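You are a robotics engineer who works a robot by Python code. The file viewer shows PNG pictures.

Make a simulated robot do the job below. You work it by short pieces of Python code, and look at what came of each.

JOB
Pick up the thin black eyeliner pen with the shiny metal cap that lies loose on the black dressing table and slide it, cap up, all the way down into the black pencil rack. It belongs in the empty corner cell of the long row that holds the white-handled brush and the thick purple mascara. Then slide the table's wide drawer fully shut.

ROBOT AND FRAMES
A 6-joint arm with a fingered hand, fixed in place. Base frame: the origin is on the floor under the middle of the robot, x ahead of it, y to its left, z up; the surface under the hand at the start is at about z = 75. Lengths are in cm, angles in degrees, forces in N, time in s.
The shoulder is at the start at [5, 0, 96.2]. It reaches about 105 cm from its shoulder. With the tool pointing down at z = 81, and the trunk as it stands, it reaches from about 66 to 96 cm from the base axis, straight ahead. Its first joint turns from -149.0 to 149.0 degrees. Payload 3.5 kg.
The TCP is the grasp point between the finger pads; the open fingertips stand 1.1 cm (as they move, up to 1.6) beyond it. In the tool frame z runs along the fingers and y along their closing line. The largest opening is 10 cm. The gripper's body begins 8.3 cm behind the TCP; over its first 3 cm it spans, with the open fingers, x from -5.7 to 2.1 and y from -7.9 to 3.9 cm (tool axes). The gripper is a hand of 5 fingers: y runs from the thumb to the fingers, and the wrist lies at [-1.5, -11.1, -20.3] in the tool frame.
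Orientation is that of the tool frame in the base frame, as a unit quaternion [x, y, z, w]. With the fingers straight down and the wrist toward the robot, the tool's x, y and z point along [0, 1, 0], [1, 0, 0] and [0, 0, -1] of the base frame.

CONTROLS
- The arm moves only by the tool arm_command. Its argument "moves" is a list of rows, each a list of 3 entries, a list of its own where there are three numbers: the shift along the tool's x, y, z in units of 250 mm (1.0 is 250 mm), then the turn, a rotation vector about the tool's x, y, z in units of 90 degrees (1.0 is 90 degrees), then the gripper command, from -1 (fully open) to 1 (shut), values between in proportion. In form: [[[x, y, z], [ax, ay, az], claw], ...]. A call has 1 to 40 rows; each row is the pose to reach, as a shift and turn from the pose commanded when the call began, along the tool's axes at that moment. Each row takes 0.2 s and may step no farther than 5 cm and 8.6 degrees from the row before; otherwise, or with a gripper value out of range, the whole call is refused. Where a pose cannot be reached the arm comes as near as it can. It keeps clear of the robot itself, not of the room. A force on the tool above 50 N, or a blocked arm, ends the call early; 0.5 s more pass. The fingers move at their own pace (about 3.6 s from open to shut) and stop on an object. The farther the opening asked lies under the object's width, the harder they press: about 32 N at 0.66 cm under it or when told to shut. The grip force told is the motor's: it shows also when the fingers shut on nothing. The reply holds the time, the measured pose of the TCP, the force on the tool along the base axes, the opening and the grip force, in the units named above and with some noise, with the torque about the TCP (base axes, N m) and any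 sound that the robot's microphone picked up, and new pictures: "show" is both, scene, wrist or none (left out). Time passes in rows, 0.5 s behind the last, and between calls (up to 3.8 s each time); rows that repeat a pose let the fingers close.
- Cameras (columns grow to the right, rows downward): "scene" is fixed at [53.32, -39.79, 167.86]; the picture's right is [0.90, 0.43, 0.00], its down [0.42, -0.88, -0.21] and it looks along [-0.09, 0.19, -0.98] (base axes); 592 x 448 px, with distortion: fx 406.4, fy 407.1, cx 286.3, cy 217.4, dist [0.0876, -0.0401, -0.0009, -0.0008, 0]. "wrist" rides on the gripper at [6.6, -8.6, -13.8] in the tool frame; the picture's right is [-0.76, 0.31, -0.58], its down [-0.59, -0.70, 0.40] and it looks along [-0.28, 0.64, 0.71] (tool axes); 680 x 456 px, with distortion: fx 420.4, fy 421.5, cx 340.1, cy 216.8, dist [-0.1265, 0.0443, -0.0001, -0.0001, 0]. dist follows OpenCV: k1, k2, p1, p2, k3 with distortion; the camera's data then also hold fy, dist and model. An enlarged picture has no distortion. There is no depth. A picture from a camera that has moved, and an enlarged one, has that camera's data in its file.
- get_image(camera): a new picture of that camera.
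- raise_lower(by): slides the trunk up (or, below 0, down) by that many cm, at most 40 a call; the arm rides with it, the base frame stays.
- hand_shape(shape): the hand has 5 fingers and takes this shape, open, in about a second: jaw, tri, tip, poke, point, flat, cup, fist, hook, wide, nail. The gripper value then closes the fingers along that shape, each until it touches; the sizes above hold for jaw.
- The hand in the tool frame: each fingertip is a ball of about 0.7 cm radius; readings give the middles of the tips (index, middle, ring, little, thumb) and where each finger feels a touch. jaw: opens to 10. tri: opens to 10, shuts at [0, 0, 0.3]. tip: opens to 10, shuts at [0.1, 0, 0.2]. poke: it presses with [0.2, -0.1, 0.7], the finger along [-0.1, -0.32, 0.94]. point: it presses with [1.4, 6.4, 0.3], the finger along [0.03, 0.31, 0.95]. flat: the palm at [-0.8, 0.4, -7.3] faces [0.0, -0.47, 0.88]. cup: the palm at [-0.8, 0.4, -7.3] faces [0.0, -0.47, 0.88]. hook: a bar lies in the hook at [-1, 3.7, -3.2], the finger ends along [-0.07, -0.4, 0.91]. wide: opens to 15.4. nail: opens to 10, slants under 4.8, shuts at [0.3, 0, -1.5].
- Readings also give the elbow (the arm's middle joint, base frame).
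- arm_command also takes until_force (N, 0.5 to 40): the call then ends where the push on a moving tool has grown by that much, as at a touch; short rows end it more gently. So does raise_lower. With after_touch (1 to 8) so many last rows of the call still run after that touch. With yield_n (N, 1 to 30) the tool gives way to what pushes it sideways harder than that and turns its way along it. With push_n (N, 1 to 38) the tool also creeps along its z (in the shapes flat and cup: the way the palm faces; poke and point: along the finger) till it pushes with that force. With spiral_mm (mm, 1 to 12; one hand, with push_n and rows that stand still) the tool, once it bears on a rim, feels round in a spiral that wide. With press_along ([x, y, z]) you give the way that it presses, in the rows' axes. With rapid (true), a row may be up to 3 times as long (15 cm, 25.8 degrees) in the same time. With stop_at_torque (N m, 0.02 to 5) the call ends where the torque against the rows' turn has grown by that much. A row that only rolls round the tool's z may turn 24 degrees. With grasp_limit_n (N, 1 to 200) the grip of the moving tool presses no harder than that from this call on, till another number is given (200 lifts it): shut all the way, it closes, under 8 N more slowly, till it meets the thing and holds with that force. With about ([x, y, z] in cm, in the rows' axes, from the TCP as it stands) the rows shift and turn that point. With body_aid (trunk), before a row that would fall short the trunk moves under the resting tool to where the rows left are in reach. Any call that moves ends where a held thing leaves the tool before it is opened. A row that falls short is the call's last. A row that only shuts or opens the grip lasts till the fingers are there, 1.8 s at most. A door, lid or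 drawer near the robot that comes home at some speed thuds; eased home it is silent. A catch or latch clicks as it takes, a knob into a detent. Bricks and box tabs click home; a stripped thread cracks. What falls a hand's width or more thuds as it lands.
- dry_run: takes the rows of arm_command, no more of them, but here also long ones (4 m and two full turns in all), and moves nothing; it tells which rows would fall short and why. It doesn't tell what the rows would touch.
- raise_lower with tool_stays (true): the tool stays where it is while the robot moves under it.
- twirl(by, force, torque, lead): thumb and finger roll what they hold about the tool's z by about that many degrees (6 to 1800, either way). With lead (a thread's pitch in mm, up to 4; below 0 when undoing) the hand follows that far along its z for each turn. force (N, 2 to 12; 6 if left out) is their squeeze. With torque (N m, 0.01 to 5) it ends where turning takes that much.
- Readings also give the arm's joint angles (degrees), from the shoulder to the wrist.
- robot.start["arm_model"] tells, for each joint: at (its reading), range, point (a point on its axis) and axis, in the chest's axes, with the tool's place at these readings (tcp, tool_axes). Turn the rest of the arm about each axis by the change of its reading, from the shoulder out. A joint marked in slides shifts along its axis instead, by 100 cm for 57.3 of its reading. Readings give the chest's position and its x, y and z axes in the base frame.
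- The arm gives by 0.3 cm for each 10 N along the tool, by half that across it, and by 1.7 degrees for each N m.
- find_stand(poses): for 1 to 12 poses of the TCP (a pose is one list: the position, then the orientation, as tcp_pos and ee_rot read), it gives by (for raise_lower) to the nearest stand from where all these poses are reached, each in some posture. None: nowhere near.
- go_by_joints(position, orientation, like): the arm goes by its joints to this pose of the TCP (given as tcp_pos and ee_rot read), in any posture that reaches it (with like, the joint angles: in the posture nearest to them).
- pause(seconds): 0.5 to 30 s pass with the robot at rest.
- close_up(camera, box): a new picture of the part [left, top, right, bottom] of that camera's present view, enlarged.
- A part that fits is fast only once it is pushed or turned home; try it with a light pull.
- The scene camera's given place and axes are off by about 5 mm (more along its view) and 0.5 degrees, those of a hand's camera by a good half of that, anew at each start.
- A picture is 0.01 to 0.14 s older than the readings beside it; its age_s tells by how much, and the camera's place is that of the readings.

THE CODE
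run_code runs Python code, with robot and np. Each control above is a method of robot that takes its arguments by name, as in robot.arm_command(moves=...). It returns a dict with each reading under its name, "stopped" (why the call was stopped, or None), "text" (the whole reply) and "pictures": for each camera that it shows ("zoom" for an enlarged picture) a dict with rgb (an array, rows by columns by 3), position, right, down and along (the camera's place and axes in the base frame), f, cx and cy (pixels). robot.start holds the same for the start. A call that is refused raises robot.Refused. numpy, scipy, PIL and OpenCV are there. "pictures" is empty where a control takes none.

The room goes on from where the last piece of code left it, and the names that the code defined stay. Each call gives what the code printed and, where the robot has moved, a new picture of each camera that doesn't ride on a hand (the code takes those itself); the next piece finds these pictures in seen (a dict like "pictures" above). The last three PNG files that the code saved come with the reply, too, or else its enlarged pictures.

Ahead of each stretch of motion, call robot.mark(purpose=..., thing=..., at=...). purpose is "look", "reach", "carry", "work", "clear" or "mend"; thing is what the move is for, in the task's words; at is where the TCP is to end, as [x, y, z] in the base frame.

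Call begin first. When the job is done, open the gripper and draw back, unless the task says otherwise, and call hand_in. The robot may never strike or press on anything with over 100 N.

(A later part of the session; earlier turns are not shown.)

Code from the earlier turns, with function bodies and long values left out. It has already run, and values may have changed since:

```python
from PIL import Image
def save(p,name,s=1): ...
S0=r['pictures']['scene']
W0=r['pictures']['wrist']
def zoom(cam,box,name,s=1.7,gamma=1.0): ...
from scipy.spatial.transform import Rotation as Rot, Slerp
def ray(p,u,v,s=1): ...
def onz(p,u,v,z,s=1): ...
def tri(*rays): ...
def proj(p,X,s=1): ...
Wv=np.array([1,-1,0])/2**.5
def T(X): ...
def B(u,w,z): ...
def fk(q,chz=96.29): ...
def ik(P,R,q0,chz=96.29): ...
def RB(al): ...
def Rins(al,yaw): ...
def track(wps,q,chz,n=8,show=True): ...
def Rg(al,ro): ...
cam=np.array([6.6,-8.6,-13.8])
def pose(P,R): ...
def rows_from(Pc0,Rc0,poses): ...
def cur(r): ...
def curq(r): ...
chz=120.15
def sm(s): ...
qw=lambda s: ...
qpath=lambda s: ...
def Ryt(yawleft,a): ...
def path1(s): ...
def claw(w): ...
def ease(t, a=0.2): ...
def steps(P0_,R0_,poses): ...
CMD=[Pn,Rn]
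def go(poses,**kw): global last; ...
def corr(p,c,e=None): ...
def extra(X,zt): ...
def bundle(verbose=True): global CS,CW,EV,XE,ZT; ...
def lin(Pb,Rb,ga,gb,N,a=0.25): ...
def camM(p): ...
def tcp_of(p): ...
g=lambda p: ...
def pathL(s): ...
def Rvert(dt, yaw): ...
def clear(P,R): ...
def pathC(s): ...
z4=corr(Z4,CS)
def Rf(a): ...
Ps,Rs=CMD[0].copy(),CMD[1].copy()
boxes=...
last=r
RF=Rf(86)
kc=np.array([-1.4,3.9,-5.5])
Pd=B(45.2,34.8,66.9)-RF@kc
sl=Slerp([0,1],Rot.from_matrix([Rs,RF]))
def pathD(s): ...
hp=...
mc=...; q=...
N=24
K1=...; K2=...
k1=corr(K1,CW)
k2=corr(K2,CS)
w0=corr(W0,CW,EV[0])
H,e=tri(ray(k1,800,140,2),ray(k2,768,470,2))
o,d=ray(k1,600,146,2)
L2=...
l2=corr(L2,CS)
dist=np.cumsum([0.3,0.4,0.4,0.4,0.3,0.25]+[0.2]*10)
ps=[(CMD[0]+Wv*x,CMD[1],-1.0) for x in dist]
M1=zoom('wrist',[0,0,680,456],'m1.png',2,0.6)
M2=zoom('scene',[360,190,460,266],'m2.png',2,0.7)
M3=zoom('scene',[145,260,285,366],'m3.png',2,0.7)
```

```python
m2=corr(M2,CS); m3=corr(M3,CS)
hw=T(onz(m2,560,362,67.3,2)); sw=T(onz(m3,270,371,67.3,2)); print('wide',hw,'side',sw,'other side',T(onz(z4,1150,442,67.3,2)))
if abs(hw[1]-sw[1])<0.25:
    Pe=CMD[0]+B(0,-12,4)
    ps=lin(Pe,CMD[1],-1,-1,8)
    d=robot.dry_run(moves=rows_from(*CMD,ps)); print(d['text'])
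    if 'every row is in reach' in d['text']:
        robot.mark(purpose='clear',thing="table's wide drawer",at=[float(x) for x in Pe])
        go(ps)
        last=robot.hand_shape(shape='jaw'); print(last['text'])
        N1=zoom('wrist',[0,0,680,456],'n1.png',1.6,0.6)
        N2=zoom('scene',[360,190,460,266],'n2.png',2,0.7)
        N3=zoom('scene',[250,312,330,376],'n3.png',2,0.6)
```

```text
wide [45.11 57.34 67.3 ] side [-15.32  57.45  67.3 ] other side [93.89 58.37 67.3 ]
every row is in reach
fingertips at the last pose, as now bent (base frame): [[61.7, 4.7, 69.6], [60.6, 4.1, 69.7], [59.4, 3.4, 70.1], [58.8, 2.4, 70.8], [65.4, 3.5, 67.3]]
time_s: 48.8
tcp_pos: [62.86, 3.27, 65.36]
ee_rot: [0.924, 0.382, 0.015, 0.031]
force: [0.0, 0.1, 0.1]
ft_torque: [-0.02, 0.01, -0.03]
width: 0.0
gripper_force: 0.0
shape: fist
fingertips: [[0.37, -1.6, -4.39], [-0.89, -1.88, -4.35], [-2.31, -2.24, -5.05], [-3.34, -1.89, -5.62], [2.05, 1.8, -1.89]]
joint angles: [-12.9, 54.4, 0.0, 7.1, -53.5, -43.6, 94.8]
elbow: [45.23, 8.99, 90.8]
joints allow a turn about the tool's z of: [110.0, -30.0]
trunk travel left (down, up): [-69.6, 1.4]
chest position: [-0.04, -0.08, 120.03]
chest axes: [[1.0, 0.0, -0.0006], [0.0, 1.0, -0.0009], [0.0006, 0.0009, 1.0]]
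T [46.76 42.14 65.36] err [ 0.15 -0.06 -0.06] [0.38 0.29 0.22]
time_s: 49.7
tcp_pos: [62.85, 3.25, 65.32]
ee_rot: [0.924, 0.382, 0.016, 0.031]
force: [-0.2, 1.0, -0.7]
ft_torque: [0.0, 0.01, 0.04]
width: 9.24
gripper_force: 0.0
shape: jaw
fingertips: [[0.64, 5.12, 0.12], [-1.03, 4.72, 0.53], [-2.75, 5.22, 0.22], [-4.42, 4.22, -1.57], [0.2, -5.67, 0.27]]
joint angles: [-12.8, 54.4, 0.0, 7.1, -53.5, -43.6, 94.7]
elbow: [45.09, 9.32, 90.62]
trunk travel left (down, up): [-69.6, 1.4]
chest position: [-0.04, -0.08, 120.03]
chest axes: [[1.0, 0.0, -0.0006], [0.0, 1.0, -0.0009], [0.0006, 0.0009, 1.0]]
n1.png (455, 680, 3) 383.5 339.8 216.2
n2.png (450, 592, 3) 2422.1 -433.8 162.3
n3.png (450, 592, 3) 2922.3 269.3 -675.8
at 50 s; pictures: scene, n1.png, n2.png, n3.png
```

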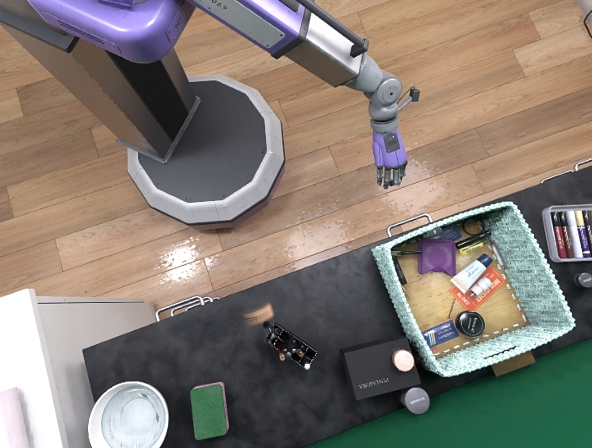

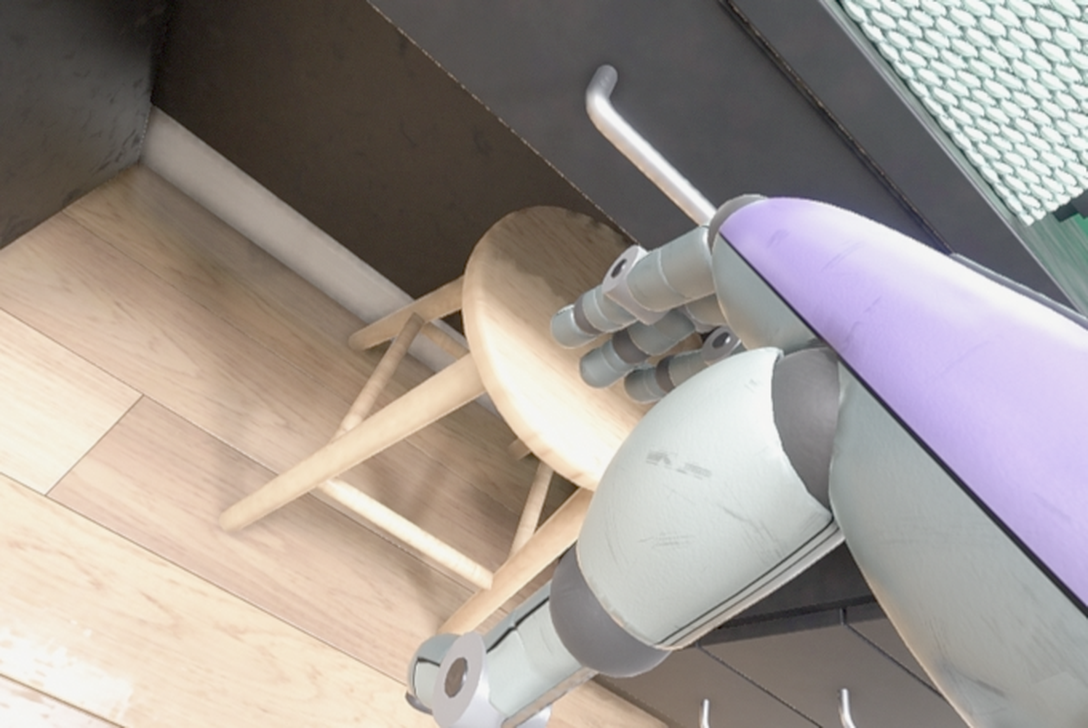

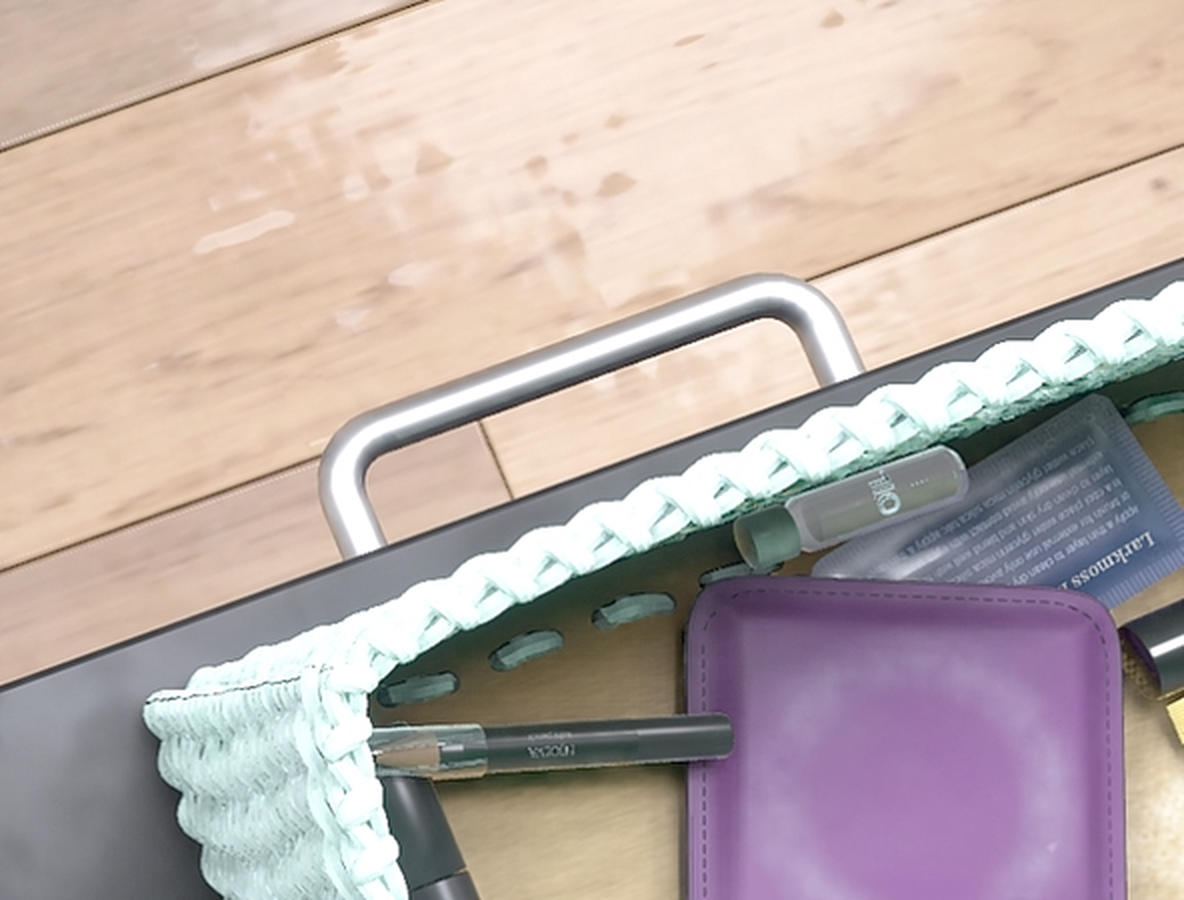

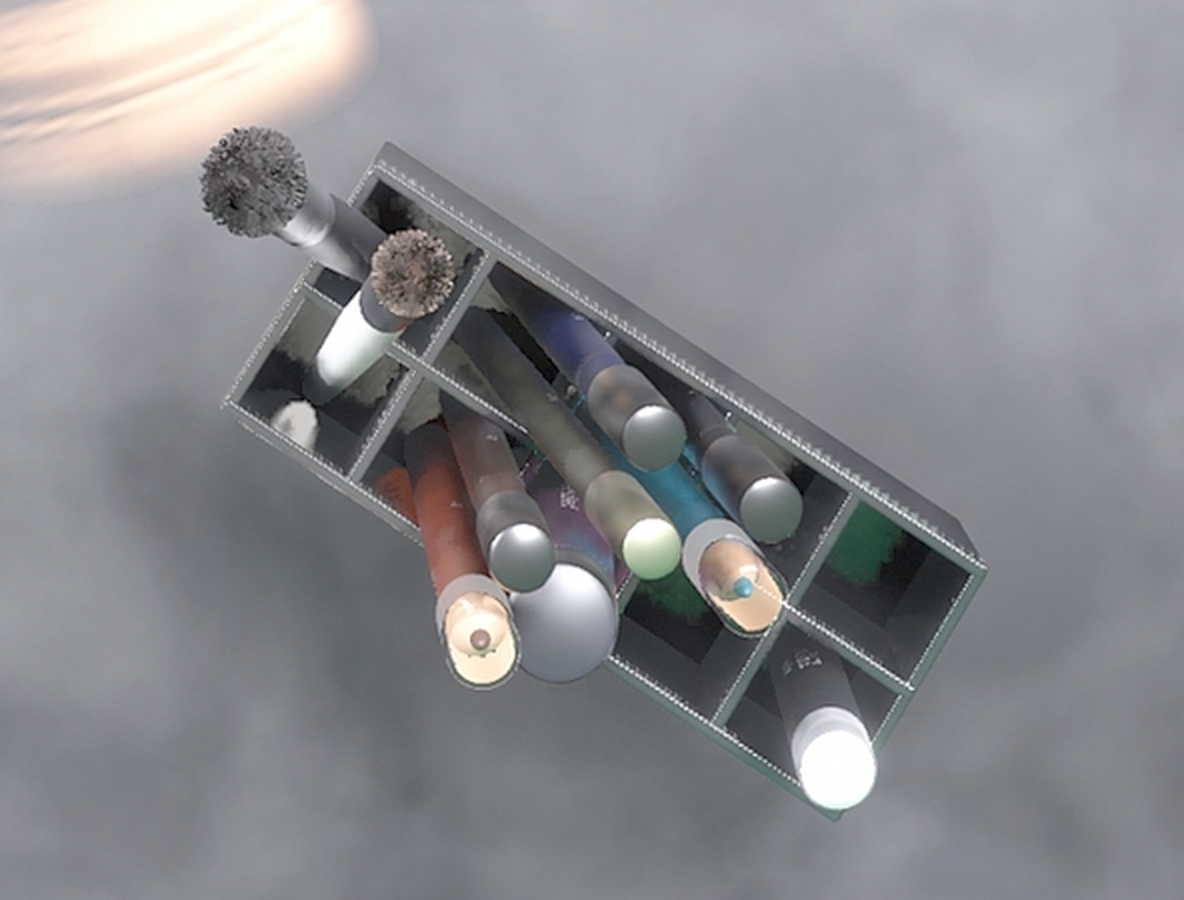

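```python
O1=zoom('wrist',[410,350,570,456],'o1.png',1.6,0.6)
O2=zoom('scene',[520,140,592,200],'o2.png',1.6,0.7)
n1=corr(N1,CW); m1=corr(M1,CW)
print('handle foot',T(tri(ray(n1,606,77,1.6),ray(m1,780,158,2))[0]),'knee',T(tri(ray(n1,598,105,1.6),ray(m2,790,296,2))[0]))
a=S0['rgb'].astype(float); b=seen['scene']['rgb'].astype(float); b*=np.median(a[300:]+1)/np.median(b[300:]+1)
Image.fromarray(np.clip(np.abs(a-b)*3,0,255).astype(np.uint8)).resize((1184,896)).save('diff.png')
```

```text
o1.png (455, 680, 3) 1582.0 -258.1 -508.2
o2.png (450, 592, 3) 3120.9 -1707.2 577.7
handle foot [50.52 60.48 67.12] knee [50.34 57.65 67.14]
at 50 s; pictures: o1.png, o2.png, diff.png
```

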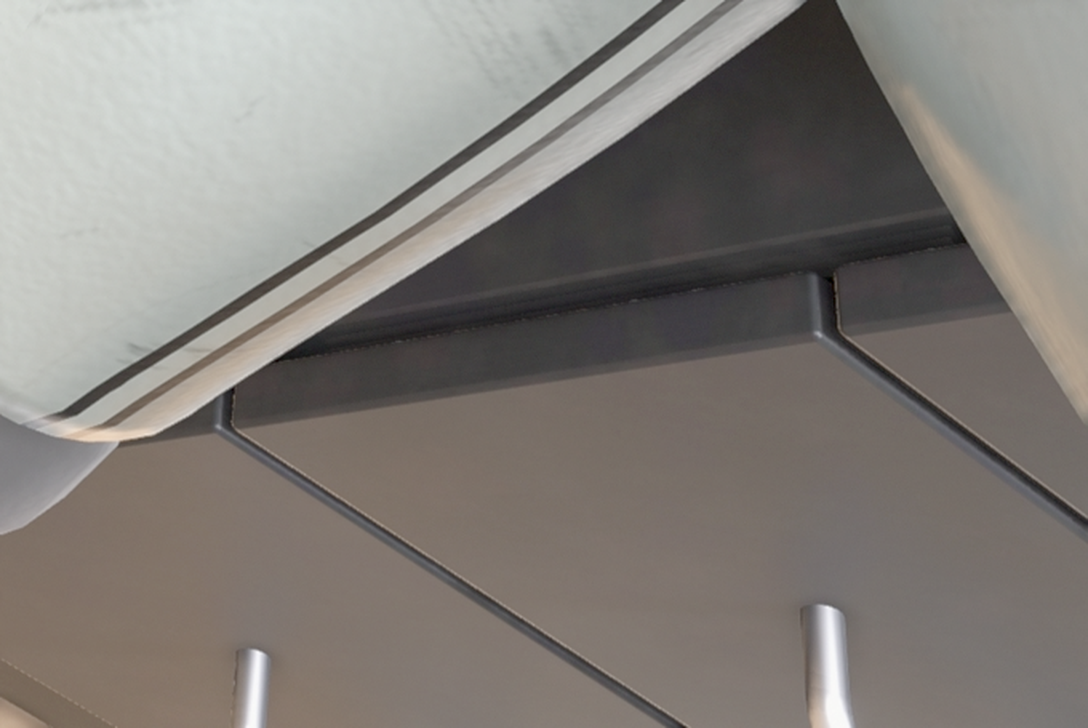

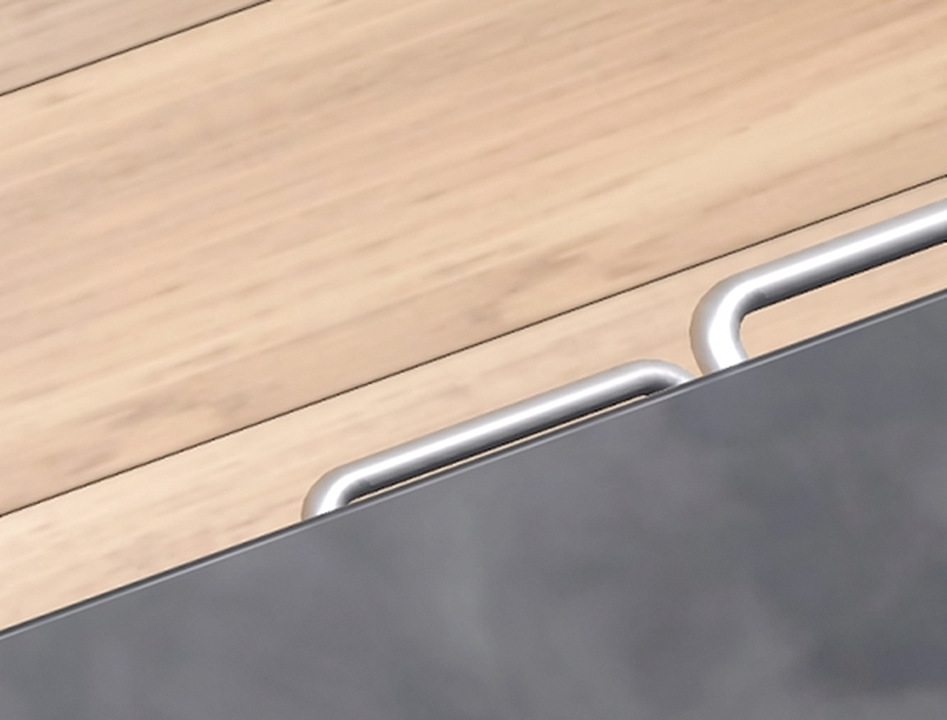

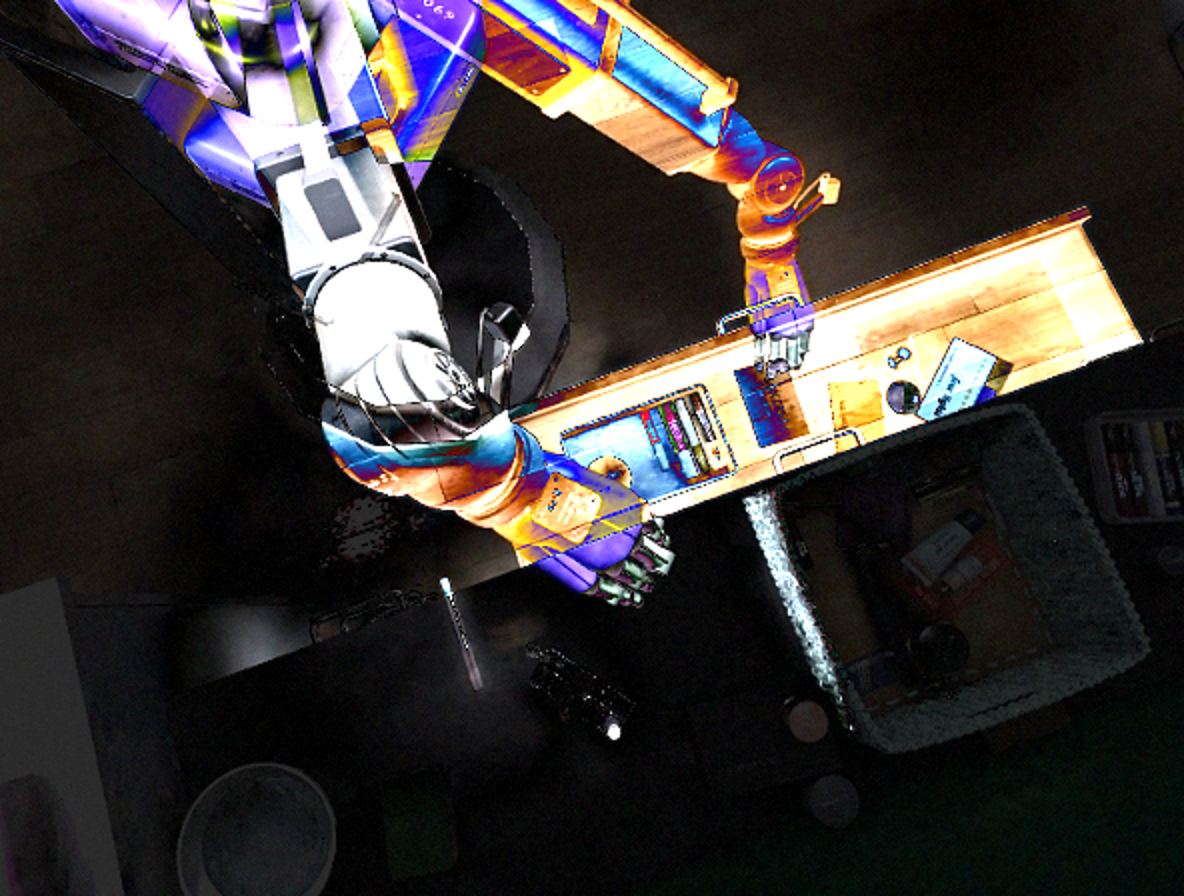

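Request:
hand_in()

```text
Handed in.
```

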